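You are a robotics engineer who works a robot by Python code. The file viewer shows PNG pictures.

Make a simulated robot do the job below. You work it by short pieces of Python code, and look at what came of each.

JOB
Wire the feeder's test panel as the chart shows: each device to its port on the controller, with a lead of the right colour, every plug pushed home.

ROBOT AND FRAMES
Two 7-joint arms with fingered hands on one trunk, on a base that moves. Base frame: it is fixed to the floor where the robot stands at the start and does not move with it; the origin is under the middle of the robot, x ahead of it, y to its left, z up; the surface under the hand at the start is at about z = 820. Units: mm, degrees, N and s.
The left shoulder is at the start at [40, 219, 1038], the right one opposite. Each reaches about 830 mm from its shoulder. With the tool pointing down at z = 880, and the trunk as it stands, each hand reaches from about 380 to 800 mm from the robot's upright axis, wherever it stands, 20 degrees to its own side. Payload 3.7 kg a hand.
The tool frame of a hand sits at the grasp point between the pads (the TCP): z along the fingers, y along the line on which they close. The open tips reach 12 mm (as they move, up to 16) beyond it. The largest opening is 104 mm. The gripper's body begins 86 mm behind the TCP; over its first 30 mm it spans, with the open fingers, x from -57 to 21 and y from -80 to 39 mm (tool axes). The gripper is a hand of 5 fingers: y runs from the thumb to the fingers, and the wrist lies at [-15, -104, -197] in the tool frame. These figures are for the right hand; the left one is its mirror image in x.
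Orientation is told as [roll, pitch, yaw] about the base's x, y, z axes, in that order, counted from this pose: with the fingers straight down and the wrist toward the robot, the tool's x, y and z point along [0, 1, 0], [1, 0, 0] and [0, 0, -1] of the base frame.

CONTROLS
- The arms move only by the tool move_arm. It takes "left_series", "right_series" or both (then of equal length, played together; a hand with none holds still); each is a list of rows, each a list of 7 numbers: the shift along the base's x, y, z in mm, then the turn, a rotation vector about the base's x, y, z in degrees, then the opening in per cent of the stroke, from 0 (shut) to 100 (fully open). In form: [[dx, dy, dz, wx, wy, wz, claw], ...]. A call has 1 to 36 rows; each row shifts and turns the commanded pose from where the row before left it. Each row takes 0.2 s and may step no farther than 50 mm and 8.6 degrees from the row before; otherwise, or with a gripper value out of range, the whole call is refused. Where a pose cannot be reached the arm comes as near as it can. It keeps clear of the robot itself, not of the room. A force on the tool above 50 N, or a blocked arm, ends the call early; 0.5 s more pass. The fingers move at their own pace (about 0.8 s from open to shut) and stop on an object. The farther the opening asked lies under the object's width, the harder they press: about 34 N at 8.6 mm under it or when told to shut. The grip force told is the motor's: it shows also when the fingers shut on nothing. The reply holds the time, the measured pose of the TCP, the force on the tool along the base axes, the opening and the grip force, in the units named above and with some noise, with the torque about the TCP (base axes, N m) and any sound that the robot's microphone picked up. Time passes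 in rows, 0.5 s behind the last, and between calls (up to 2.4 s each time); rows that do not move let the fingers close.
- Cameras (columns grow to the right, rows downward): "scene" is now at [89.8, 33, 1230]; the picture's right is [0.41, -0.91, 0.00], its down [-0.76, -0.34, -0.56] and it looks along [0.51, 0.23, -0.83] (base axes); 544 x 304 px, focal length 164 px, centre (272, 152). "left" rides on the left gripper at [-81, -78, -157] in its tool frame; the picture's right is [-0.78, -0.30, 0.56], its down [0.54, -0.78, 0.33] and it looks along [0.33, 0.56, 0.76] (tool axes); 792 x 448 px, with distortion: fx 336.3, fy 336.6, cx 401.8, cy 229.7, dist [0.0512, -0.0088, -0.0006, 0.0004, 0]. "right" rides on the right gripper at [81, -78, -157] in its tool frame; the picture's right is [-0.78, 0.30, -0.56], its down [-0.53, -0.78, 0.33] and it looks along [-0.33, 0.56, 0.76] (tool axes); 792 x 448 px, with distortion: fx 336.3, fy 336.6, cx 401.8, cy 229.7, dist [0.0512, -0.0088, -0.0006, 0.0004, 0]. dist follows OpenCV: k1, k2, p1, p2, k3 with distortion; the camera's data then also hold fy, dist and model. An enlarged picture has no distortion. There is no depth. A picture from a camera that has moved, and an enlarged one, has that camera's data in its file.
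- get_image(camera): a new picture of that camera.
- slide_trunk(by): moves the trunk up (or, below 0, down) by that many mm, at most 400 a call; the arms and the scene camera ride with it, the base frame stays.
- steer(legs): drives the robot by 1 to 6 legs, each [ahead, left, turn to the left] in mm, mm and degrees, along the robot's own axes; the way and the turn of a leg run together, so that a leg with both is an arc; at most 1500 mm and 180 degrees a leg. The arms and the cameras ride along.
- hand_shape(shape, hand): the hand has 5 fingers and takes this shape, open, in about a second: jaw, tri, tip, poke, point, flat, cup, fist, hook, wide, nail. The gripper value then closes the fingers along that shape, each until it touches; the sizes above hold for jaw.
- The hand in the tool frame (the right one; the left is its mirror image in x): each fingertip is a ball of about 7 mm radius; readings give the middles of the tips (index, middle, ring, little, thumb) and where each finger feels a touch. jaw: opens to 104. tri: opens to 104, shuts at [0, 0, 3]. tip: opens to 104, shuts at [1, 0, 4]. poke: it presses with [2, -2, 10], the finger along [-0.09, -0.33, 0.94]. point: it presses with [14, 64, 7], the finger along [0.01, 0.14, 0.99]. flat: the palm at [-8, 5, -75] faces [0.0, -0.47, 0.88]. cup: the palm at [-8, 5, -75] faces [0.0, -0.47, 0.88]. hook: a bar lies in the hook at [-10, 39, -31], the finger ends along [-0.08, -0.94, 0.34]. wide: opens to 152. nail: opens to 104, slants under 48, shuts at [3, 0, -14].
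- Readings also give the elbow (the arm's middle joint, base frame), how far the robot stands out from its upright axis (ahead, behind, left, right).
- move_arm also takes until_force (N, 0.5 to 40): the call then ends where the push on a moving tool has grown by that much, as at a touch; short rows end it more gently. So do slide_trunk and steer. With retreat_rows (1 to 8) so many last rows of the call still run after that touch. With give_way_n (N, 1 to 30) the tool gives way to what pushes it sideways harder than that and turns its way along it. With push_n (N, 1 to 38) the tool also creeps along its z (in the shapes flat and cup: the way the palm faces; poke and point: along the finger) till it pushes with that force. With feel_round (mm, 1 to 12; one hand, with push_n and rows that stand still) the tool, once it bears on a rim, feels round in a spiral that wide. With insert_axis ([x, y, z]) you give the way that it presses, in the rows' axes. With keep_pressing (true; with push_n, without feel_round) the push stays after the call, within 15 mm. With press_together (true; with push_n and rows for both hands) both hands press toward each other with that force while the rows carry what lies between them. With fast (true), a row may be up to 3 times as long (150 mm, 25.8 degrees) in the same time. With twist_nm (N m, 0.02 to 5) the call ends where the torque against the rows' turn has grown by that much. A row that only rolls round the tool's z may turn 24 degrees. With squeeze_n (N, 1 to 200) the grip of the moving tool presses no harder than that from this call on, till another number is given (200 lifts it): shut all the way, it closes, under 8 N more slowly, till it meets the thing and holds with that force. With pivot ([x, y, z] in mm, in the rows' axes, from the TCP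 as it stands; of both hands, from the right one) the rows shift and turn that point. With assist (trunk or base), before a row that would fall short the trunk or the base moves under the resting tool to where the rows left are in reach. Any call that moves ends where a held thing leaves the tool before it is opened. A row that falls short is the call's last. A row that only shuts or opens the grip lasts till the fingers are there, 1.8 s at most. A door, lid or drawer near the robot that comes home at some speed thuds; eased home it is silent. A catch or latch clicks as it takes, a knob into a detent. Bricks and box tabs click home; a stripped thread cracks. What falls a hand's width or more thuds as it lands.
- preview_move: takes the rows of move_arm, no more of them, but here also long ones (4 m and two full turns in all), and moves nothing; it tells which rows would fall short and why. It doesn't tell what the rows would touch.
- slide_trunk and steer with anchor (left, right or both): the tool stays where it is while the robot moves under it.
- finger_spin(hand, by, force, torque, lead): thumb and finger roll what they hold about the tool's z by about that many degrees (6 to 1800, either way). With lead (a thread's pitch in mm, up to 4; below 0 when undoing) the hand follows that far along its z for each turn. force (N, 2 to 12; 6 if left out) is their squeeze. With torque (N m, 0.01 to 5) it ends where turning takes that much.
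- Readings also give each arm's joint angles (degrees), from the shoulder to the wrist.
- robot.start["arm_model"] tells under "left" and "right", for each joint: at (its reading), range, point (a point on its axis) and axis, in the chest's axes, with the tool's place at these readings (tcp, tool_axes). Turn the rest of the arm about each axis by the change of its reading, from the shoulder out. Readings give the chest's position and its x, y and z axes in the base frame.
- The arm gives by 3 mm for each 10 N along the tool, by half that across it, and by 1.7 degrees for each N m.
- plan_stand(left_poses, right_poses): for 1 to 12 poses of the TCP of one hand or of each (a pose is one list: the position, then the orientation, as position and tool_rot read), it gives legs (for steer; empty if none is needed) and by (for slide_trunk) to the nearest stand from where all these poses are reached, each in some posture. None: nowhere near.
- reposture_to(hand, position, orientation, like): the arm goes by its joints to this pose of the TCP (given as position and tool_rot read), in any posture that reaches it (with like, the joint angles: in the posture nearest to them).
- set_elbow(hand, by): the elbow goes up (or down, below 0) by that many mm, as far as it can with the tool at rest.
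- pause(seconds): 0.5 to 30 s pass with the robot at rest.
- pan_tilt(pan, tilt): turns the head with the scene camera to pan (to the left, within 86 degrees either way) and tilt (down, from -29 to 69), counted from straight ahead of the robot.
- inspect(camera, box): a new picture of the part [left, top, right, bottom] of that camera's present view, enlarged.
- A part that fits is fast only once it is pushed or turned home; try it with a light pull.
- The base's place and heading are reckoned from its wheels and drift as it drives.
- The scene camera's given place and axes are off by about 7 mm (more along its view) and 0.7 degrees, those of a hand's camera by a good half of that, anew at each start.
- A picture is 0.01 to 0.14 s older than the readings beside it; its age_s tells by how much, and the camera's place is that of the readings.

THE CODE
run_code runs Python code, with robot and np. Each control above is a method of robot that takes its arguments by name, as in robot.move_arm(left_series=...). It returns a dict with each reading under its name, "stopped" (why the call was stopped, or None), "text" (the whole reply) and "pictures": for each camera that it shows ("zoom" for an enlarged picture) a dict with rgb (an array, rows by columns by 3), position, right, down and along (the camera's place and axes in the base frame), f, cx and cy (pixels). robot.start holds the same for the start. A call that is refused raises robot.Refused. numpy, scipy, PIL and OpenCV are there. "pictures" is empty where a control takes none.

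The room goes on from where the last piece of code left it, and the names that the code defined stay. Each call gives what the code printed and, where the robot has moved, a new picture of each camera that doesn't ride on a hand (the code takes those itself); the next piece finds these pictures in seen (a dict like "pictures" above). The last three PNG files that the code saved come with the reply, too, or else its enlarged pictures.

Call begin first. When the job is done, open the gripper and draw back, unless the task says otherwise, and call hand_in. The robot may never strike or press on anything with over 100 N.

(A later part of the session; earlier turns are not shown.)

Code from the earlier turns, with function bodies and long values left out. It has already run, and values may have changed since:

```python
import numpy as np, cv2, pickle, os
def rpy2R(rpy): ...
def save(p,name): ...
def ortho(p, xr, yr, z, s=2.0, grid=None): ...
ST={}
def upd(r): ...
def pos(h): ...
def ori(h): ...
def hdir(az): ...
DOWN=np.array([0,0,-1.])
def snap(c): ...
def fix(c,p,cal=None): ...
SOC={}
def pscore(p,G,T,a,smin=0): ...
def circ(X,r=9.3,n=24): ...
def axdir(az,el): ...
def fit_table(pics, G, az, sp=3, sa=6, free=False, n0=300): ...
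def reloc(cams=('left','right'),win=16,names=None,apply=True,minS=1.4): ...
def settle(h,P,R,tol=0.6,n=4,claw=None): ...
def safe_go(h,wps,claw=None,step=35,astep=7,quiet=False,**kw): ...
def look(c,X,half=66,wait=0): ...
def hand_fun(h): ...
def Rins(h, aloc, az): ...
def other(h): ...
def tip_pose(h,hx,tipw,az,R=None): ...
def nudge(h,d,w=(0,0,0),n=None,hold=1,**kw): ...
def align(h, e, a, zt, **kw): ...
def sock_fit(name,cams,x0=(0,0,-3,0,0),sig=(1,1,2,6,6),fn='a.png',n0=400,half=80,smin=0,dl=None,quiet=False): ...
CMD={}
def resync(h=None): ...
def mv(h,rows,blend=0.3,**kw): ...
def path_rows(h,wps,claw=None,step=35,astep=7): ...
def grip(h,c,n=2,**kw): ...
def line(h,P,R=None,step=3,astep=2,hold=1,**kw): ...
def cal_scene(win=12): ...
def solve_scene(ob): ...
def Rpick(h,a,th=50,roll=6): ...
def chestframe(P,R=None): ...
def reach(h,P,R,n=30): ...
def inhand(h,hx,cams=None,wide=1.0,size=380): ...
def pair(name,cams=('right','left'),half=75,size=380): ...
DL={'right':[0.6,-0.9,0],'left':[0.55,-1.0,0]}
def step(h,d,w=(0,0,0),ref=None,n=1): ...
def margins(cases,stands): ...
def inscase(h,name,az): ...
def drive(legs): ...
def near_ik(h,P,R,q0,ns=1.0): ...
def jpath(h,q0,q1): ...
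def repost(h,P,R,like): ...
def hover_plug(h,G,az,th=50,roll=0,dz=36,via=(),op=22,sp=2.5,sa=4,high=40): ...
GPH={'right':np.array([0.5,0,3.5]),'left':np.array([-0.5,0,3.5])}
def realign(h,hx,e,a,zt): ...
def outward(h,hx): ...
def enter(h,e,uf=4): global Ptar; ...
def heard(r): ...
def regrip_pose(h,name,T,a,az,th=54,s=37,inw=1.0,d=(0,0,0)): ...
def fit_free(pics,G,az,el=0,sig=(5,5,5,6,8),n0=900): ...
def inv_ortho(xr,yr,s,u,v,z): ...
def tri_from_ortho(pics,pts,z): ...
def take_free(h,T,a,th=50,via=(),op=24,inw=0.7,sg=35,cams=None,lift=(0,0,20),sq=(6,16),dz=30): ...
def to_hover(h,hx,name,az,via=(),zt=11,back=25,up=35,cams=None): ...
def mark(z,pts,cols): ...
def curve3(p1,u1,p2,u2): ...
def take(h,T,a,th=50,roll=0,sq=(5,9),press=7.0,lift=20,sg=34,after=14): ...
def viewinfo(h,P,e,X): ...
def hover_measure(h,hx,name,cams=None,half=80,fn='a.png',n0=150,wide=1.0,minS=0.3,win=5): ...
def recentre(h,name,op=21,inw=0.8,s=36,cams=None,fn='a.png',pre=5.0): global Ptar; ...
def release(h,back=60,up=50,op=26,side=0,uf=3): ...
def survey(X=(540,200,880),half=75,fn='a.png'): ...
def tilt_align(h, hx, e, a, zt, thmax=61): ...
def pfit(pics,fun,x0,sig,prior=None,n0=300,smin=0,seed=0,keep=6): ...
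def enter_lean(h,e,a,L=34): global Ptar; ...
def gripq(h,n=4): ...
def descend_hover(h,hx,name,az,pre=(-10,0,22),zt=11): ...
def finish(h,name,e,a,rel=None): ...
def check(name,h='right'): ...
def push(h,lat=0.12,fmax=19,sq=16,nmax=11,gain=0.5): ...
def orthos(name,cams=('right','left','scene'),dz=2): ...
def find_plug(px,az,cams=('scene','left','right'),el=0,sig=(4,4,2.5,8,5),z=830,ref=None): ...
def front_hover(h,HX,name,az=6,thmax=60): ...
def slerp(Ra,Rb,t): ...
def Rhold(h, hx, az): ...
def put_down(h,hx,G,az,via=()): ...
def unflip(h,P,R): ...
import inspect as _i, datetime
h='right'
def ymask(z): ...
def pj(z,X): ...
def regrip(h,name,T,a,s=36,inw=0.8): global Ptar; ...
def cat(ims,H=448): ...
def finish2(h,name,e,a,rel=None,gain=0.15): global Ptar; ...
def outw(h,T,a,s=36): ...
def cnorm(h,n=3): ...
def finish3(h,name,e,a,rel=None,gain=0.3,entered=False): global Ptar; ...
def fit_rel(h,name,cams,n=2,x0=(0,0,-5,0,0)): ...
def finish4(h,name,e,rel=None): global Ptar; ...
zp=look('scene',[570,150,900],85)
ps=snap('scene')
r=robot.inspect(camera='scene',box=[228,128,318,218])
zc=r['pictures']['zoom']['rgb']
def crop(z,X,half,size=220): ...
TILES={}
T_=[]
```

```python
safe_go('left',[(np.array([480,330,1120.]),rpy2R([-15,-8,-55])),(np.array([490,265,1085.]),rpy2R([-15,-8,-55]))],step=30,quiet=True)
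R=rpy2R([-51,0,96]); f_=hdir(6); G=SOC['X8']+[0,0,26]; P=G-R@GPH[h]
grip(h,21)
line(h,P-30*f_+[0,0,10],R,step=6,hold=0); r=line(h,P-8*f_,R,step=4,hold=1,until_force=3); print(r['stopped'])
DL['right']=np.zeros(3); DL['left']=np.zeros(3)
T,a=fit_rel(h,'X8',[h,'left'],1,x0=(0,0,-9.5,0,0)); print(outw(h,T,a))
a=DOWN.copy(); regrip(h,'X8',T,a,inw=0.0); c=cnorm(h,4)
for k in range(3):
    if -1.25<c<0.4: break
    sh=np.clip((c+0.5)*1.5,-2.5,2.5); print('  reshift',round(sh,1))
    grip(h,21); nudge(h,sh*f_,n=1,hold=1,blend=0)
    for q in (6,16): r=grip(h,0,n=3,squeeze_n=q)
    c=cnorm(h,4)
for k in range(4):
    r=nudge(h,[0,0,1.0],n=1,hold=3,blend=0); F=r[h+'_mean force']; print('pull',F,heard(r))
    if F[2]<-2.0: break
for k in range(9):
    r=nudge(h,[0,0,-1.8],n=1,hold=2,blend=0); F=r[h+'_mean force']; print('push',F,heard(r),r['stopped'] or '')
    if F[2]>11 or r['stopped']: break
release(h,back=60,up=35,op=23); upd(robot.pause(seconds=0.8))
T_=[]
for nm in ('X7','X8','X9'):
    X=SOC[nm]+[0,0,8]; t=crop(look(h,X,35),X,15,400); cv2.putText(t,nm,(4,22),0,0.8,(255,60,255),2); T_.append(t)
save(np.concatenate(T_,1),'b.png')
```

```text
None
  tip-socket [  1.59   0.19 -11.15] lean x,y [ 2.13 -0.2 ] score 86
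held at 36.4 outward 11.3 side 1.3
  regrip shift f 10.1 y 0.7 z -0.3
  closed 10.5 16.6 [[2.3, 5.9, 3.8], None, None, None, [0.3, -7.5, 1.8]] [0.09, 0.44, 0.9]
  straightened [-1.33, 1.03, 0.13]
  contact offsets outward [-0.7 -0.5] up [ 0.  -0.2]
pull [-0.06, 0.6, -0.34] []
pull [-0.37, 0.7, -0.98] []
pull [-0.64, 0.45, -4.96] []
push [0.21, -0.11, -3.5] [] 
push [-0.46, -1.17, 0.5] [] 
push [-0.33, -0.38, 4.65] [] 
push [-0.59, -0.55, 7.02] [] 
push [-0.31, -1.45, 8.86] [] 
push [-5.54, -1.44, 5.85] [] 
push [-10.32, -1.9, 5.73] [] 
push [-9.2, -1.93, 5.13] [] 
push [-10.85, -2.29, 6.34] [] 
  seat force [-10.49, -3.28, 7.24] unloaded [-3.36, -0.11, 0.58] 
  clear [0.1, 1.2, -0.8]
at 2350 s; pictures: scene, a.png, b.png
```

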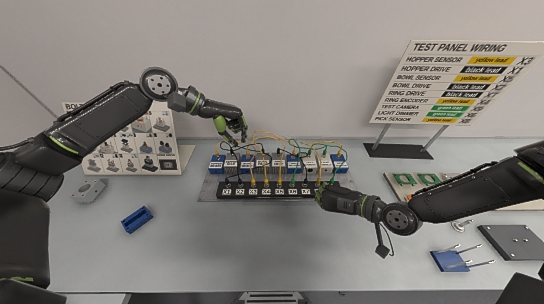

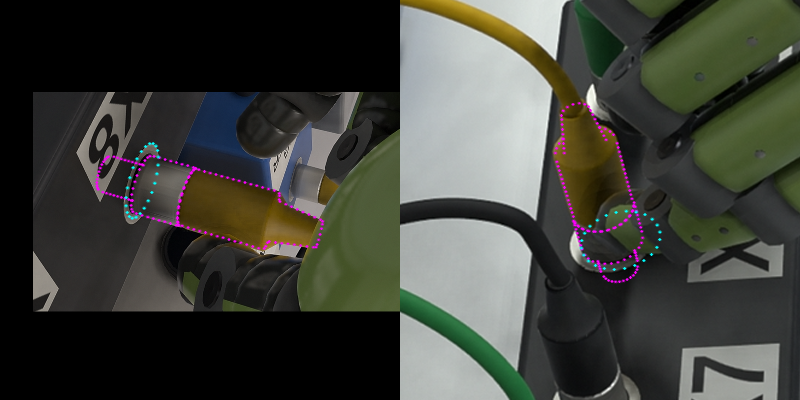

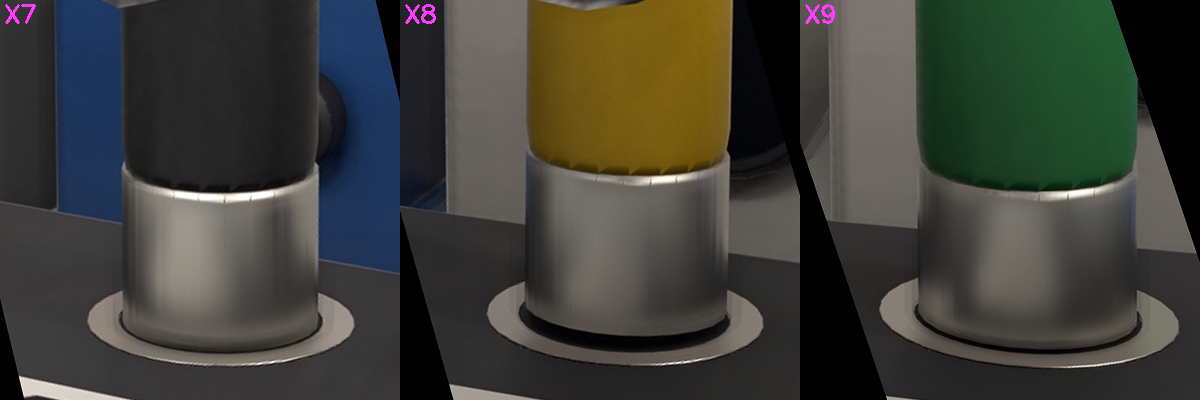

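```python
grip(h,28); grip(h,21)
line(h,P-30*f_+[0,0,10],R,step=6,hold=0); r=line(h,P-6*f_,R,step=4,hold=1,until_force=3); print(r['stopped'])
T,a=fit_rel(h,'X8',[h,'left'],2,x0=(0,0,-9.5,0,0)); print(outw(h,T,a))
G=T-36*a; Pg=G-ori(h)@GPH[h]+1.2*f_
line(h,Pg,R,step=2.5,hold=2)
r=grip(h,0,n=3,squeeze_n=6); print(r[h+'_mean force'])
r=grip(h,0,n=3,squeeze_n=12); print(r[h+'_mean force'],r[h+'_gripper_force']); c=cnorm(h,4)
for k in range(3):
    if -1.5<c<-0.3: break
    sh=np.clip((c+0.9)*1.5,-2.5,2.5); print('  reshift',round(sh,1))
    grip(h,21); nudge(h,sh*f_,n=1,hold=1,blend=0)
    for q in (6,12): r=grip(h,0,n=3,squeeze_n=q)
    print(r[h+'_mean force']); c=cnorm(h,4)
grip(h,0,n=2,squeeze_n=16)
y_=hdir(96); F=np.array(ST[h+'_mean force'])
for k in range(7):
    give=0.3*((F@y_)*y_+(F@f_)*f_)
    r=nudge(h,np.array([0,0,-1.8])+give,n=1,hold=3,blend=0); F=np.array(r[h+'_mean force']); t=r.get(h+'_touch'); print('push',F,t and t[0],t and t[4],heard(r),r['stopped'] or '')
    if F[2]>9 or r['stopped'] or abs(F@f_)>2.5: break
X=SOC['X8']+[0,0,8]; t1=crop(look(h,X,50),X,15,400)
save(t1,'b.png')
```

```text
None
  tip-socket [  1.77  -1.35 -10.82] lean x,y [3.54 1.27] score 93
  tip-socket [  1.73  -1.3  -10.8 ] lean x,y [3.66 1.24] score 94
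held at 37.1 outward 10.4 side -1.0
[-0.09, 0.68, 0.38]
[0.44, 0.91, 0.6] 5.7
  contact offsets outward [-2.9 -1.4] up [ 0.2 -0.5]
  reshift -1.9
[0.5, 1.38, 0.54]
  contact offsets outward [-0.4 -0.3] up [-0.4  0.1]
push [0.4  1.45 4.74] [2.8, 7.4, 4.6] [1.1, -6.9, 2.8] [] 
push [0.33 0.91 5.42] [1.0, 6.6, 4.5] [0.8, -7.1, 1.7] [] 
push [-0.1  -0.3   8.47] [1.2, 7.0, 4.4] [-0.8, -7.5, 2.6] [] 
push [-0.52  0.1  11.39] [1.1, 6.9, 4.0] [-0.2, -7.0, 3.3] []
at 2374 s; pictures: scene, a.png, b.png
```

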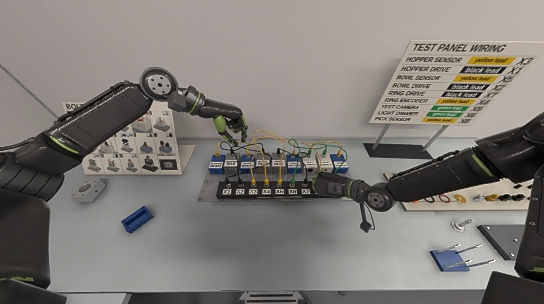

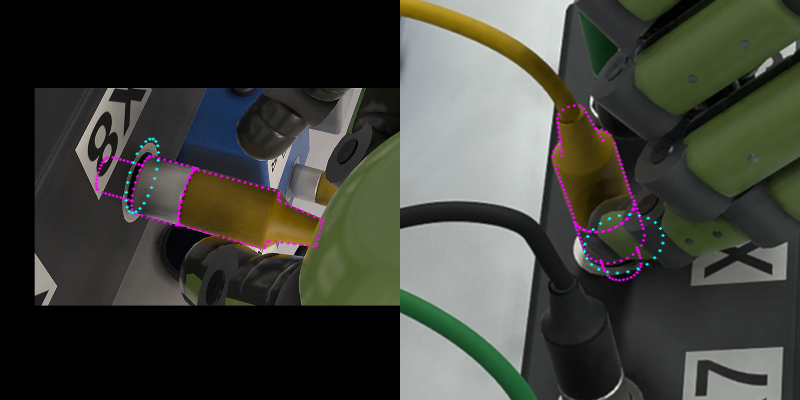

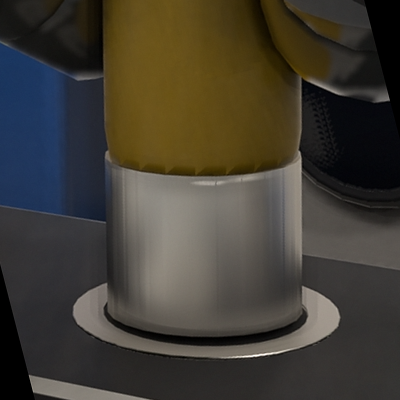

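```python
r=nudge(h,-0.8*f_+[0,0,0.3],n=1,hold=3,blend=0); print(r[h+'_mean force'],heard(r))
for k in range(3):
    r=nudge(h,[0,0,2.2],n=1,hold=2,blend=0); F=r[h+'_mean force']; print(F,heard(r))
    if F[2]<3: break
grip(h,23); resync(h)
r=line(h,CMD[h][0]-22*f_+[0,0,7],step=5,hold=0,until_force=3); r=line(h,CMD[h][0]-38*f_+[0,0,28],step=5,hold=0,until_force=3); print(r['stopped'])
upd(robot.pause(seconds=2))
T_=[]
for nm in ('X7','X8','X9'):
    X=SOC[nm]+[0,0,8]; t=crop(look(h,X,35),X,15,400); cv2.putText(t,nm,(4,22),0,0.8,(255,60,255),2); T_.append(t)
save(np.concatenate(T_,1),'b.png')
```

```text
[-0.06, -0.49, 10.53] []
[-0.14, 0.03, 8.41] []
[0.17, -0.18, 4.99] []
[1.25, 0.28, 1.95] []
None
at 2385 s; pictures: scene, b.png
```

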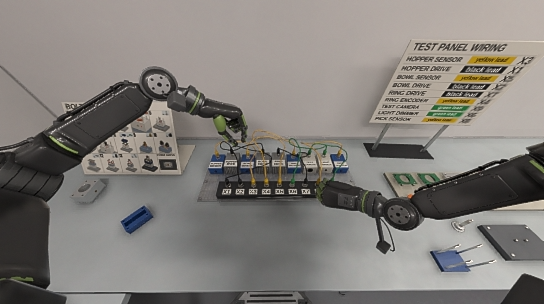

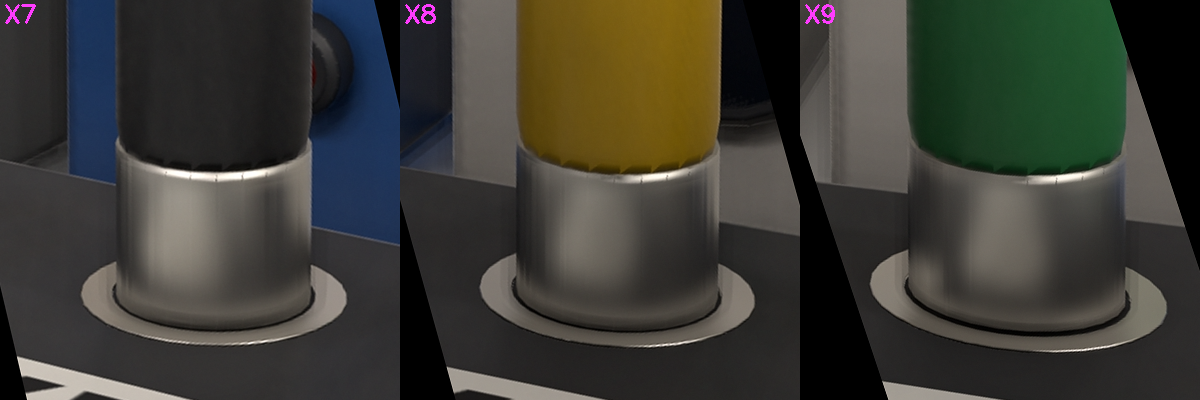

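```python
safe_go(h,[(CMD[h][0]+[-30,0,60],CMD[h][1]),(np.array([370,-200,1040.]),rpy2R([-15,0,80]))],step=25,quiet=True)
safe_go('left',[(np.array([460,330,1130.]),CMD['left'][1]),(np.array([380,480,1090.]),CMD['left'][1])],step=30,quiet=True)
grip(h,100,squeeze_n=200); grip('left',100)
drive([[-80,0,0]])
upd(robot.pan_tilt(pan=0,tilt=50)); r=upd(robot.pause(seconds=3)); print(heard(r),pos(h),pos('left'),r[h+'_mean force'],r['left_mean force'])
p0=robot.start['pictures']['scene']; p1=fix('scene',snap('scene'))
save(np.concatenate([ortho(p0,(130,830),(-750,950),823,0.75,100),ortho(p1,(130,830),(-750,950),823,0.75,100)],0),'a.png')
zp=look('scene',[570,150,900],72)
save(cv2.resize(zp['rgb'],None,fx=2.4,fy=2.4,interpolation=cv2.INTER_CUBIC),'b.png'); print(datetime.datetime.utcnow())
```

```text
PREVIEW: right hand would fall short: row 3 (row 3: joint 4 at its end (1 is at the shoulder); short by 11.0 mm and 0.0 degrees; another posture of the arm reaches the last pose; with assist the robot looks for a place from which the rows are in reach)
Traceback (most recent call last):
  File "code289", line 2, in <module>
    safe_go(h,[(CMD[h][0]+[-30,0,60],CMD[h][1]),(np.array([370,-200,1040.]),rpy2R([-15,0,80]))],step=25,quiet=True)
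    ~~~~~~~^^^^^^^^^^^^^^^^^^^^^^^^^^^^^^^^^^^^^^^^^^^^^^^^^^^^^^^^^^^^^^^^^^^^^^^^^^^^^^^^^^^^^^^^^^^^^^^^^^^^^^^^
  File "code21", line 7, in safe_go
    print('PREVIEW:',pv['text'].split('\n')[0]); raise RuntimeError('not reachable')
                                                 ^^^^^^^^^^^^^^^^^^^^^^^^^^^^^^^^^^^
RuntimeError: not reachable
at 2385 s; pictures: scene
```

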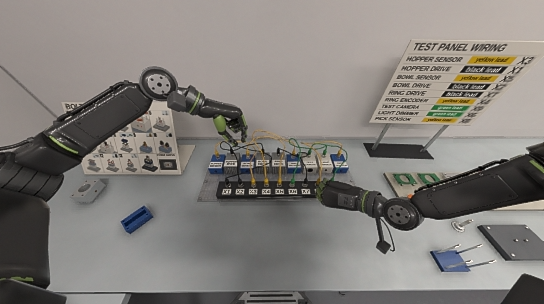

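```python
safe_go(h,[(CMD[h][0]+[0,-5,50],CMD[h][1]),(np.array([455,-110,1050.]),rpy2R([-20,0,85])),(np.array([440,-190,1060.]),rpy2R([-15,0,80]))],step=25,quiet=True)
safe_go('left',[(np.array([470,330,1130.]),CMD['left'][1]),(np.array([440,480,1100.]),CMD['left'][1])],step=30,quiet=True)
drive([[-110,0,0]])
grip(h,100,squeeze_n=200); grip('left',100)
upd(robot.pan_tilt(pan=0,tilt=50)); r=upd(robot.pause(seconds=3)); print(heard(r),pos(h),pos('left'),r[h+'_mean force'],r['left_mean force'])
p0=robot.start['pictures']['scene']; p1=fix('scene',snap('scene'))
p0={k:(np.array(v) if isinstance(v,list) else v) for k,v in p0.items()}
save(np.concatenate([ortho(p0,(130,830),(-750,950),823,0.75,100),ortho(p1,(130,830),(-750,950),823,0.75,100)],0),'a.png')
zp=look('scene',[570,150,900],72)
save(cv2.resize(zp['rgb'],None,fx=2.4,fy=2.4,interpolation=cv2.INTER_CUBIC),'b.png')
```

```text
drive None [-76.9, 127.8, 4.8] []
[] [ 333.1 -198.7 1060. ] [ 334.5  469.3 1099.2] [-0.09, -0.02, 0.02] [-0.07, -0.03, -0.02]
at 2412 s; pictures: scene, a.png, b.png
```

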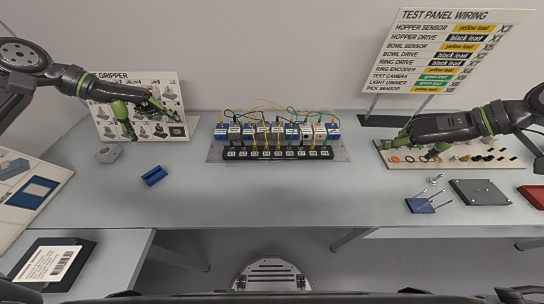

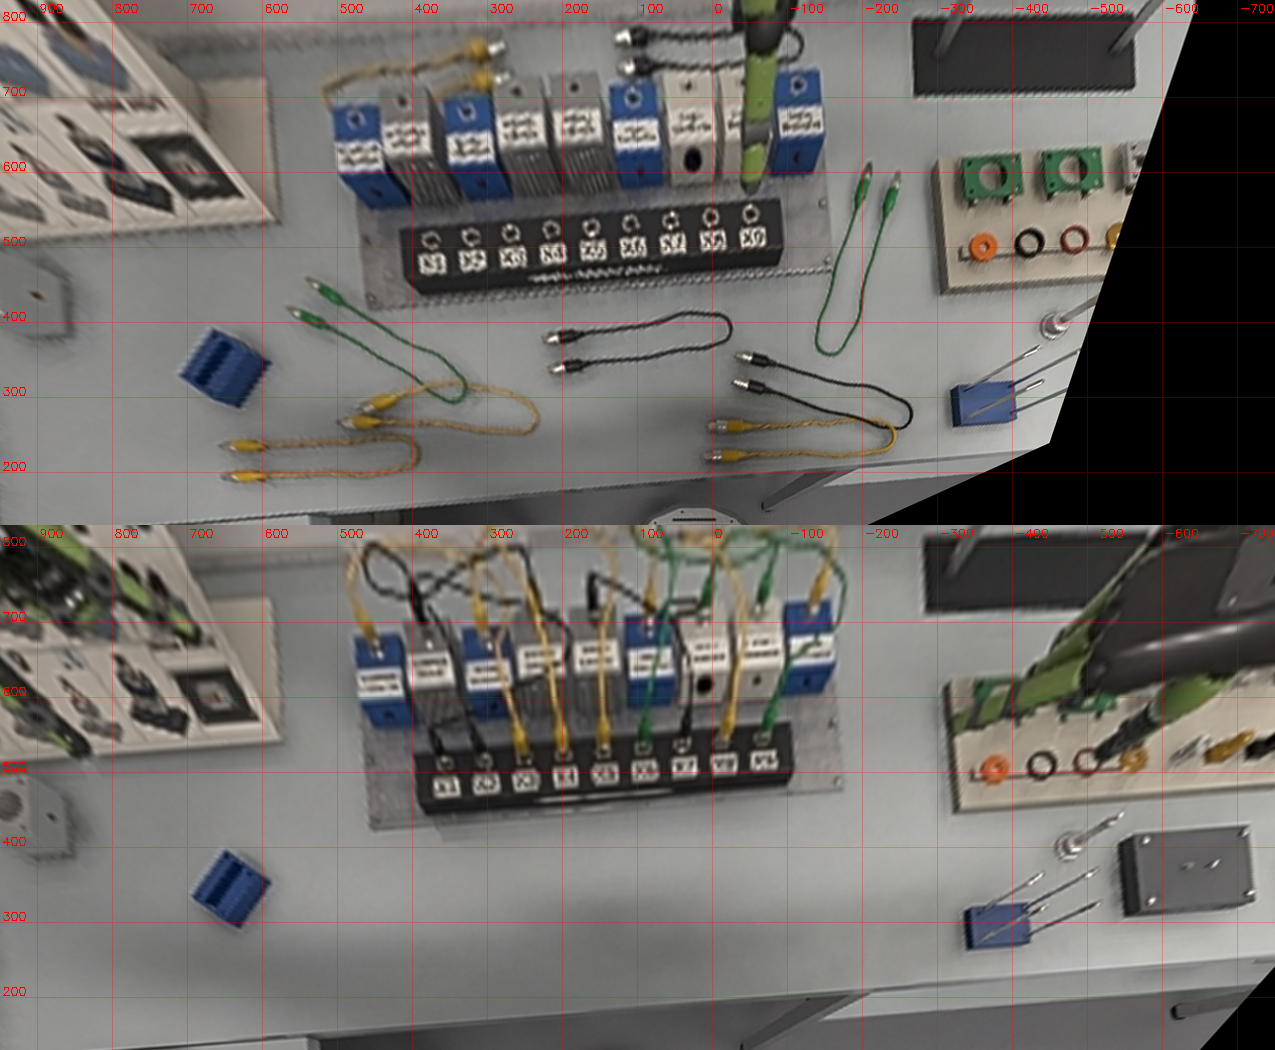

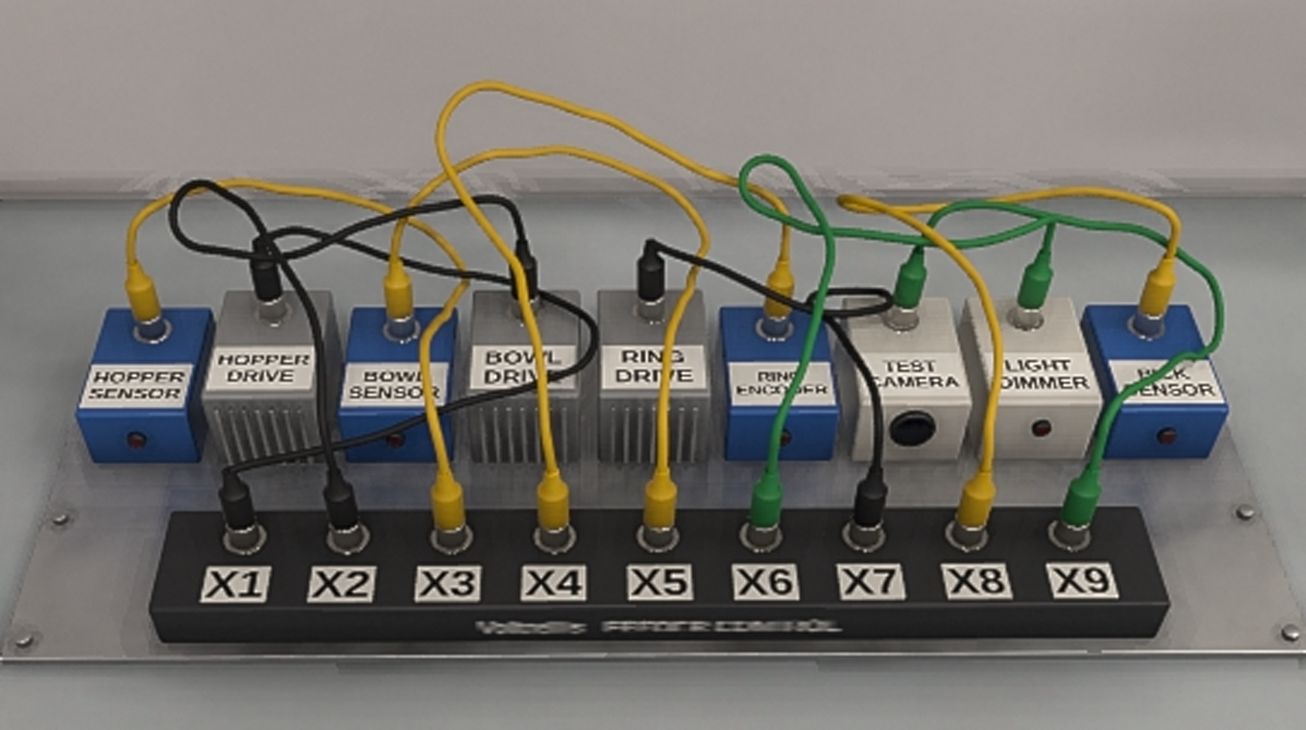

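Request:
hand_in()

```text
Handed in.
```

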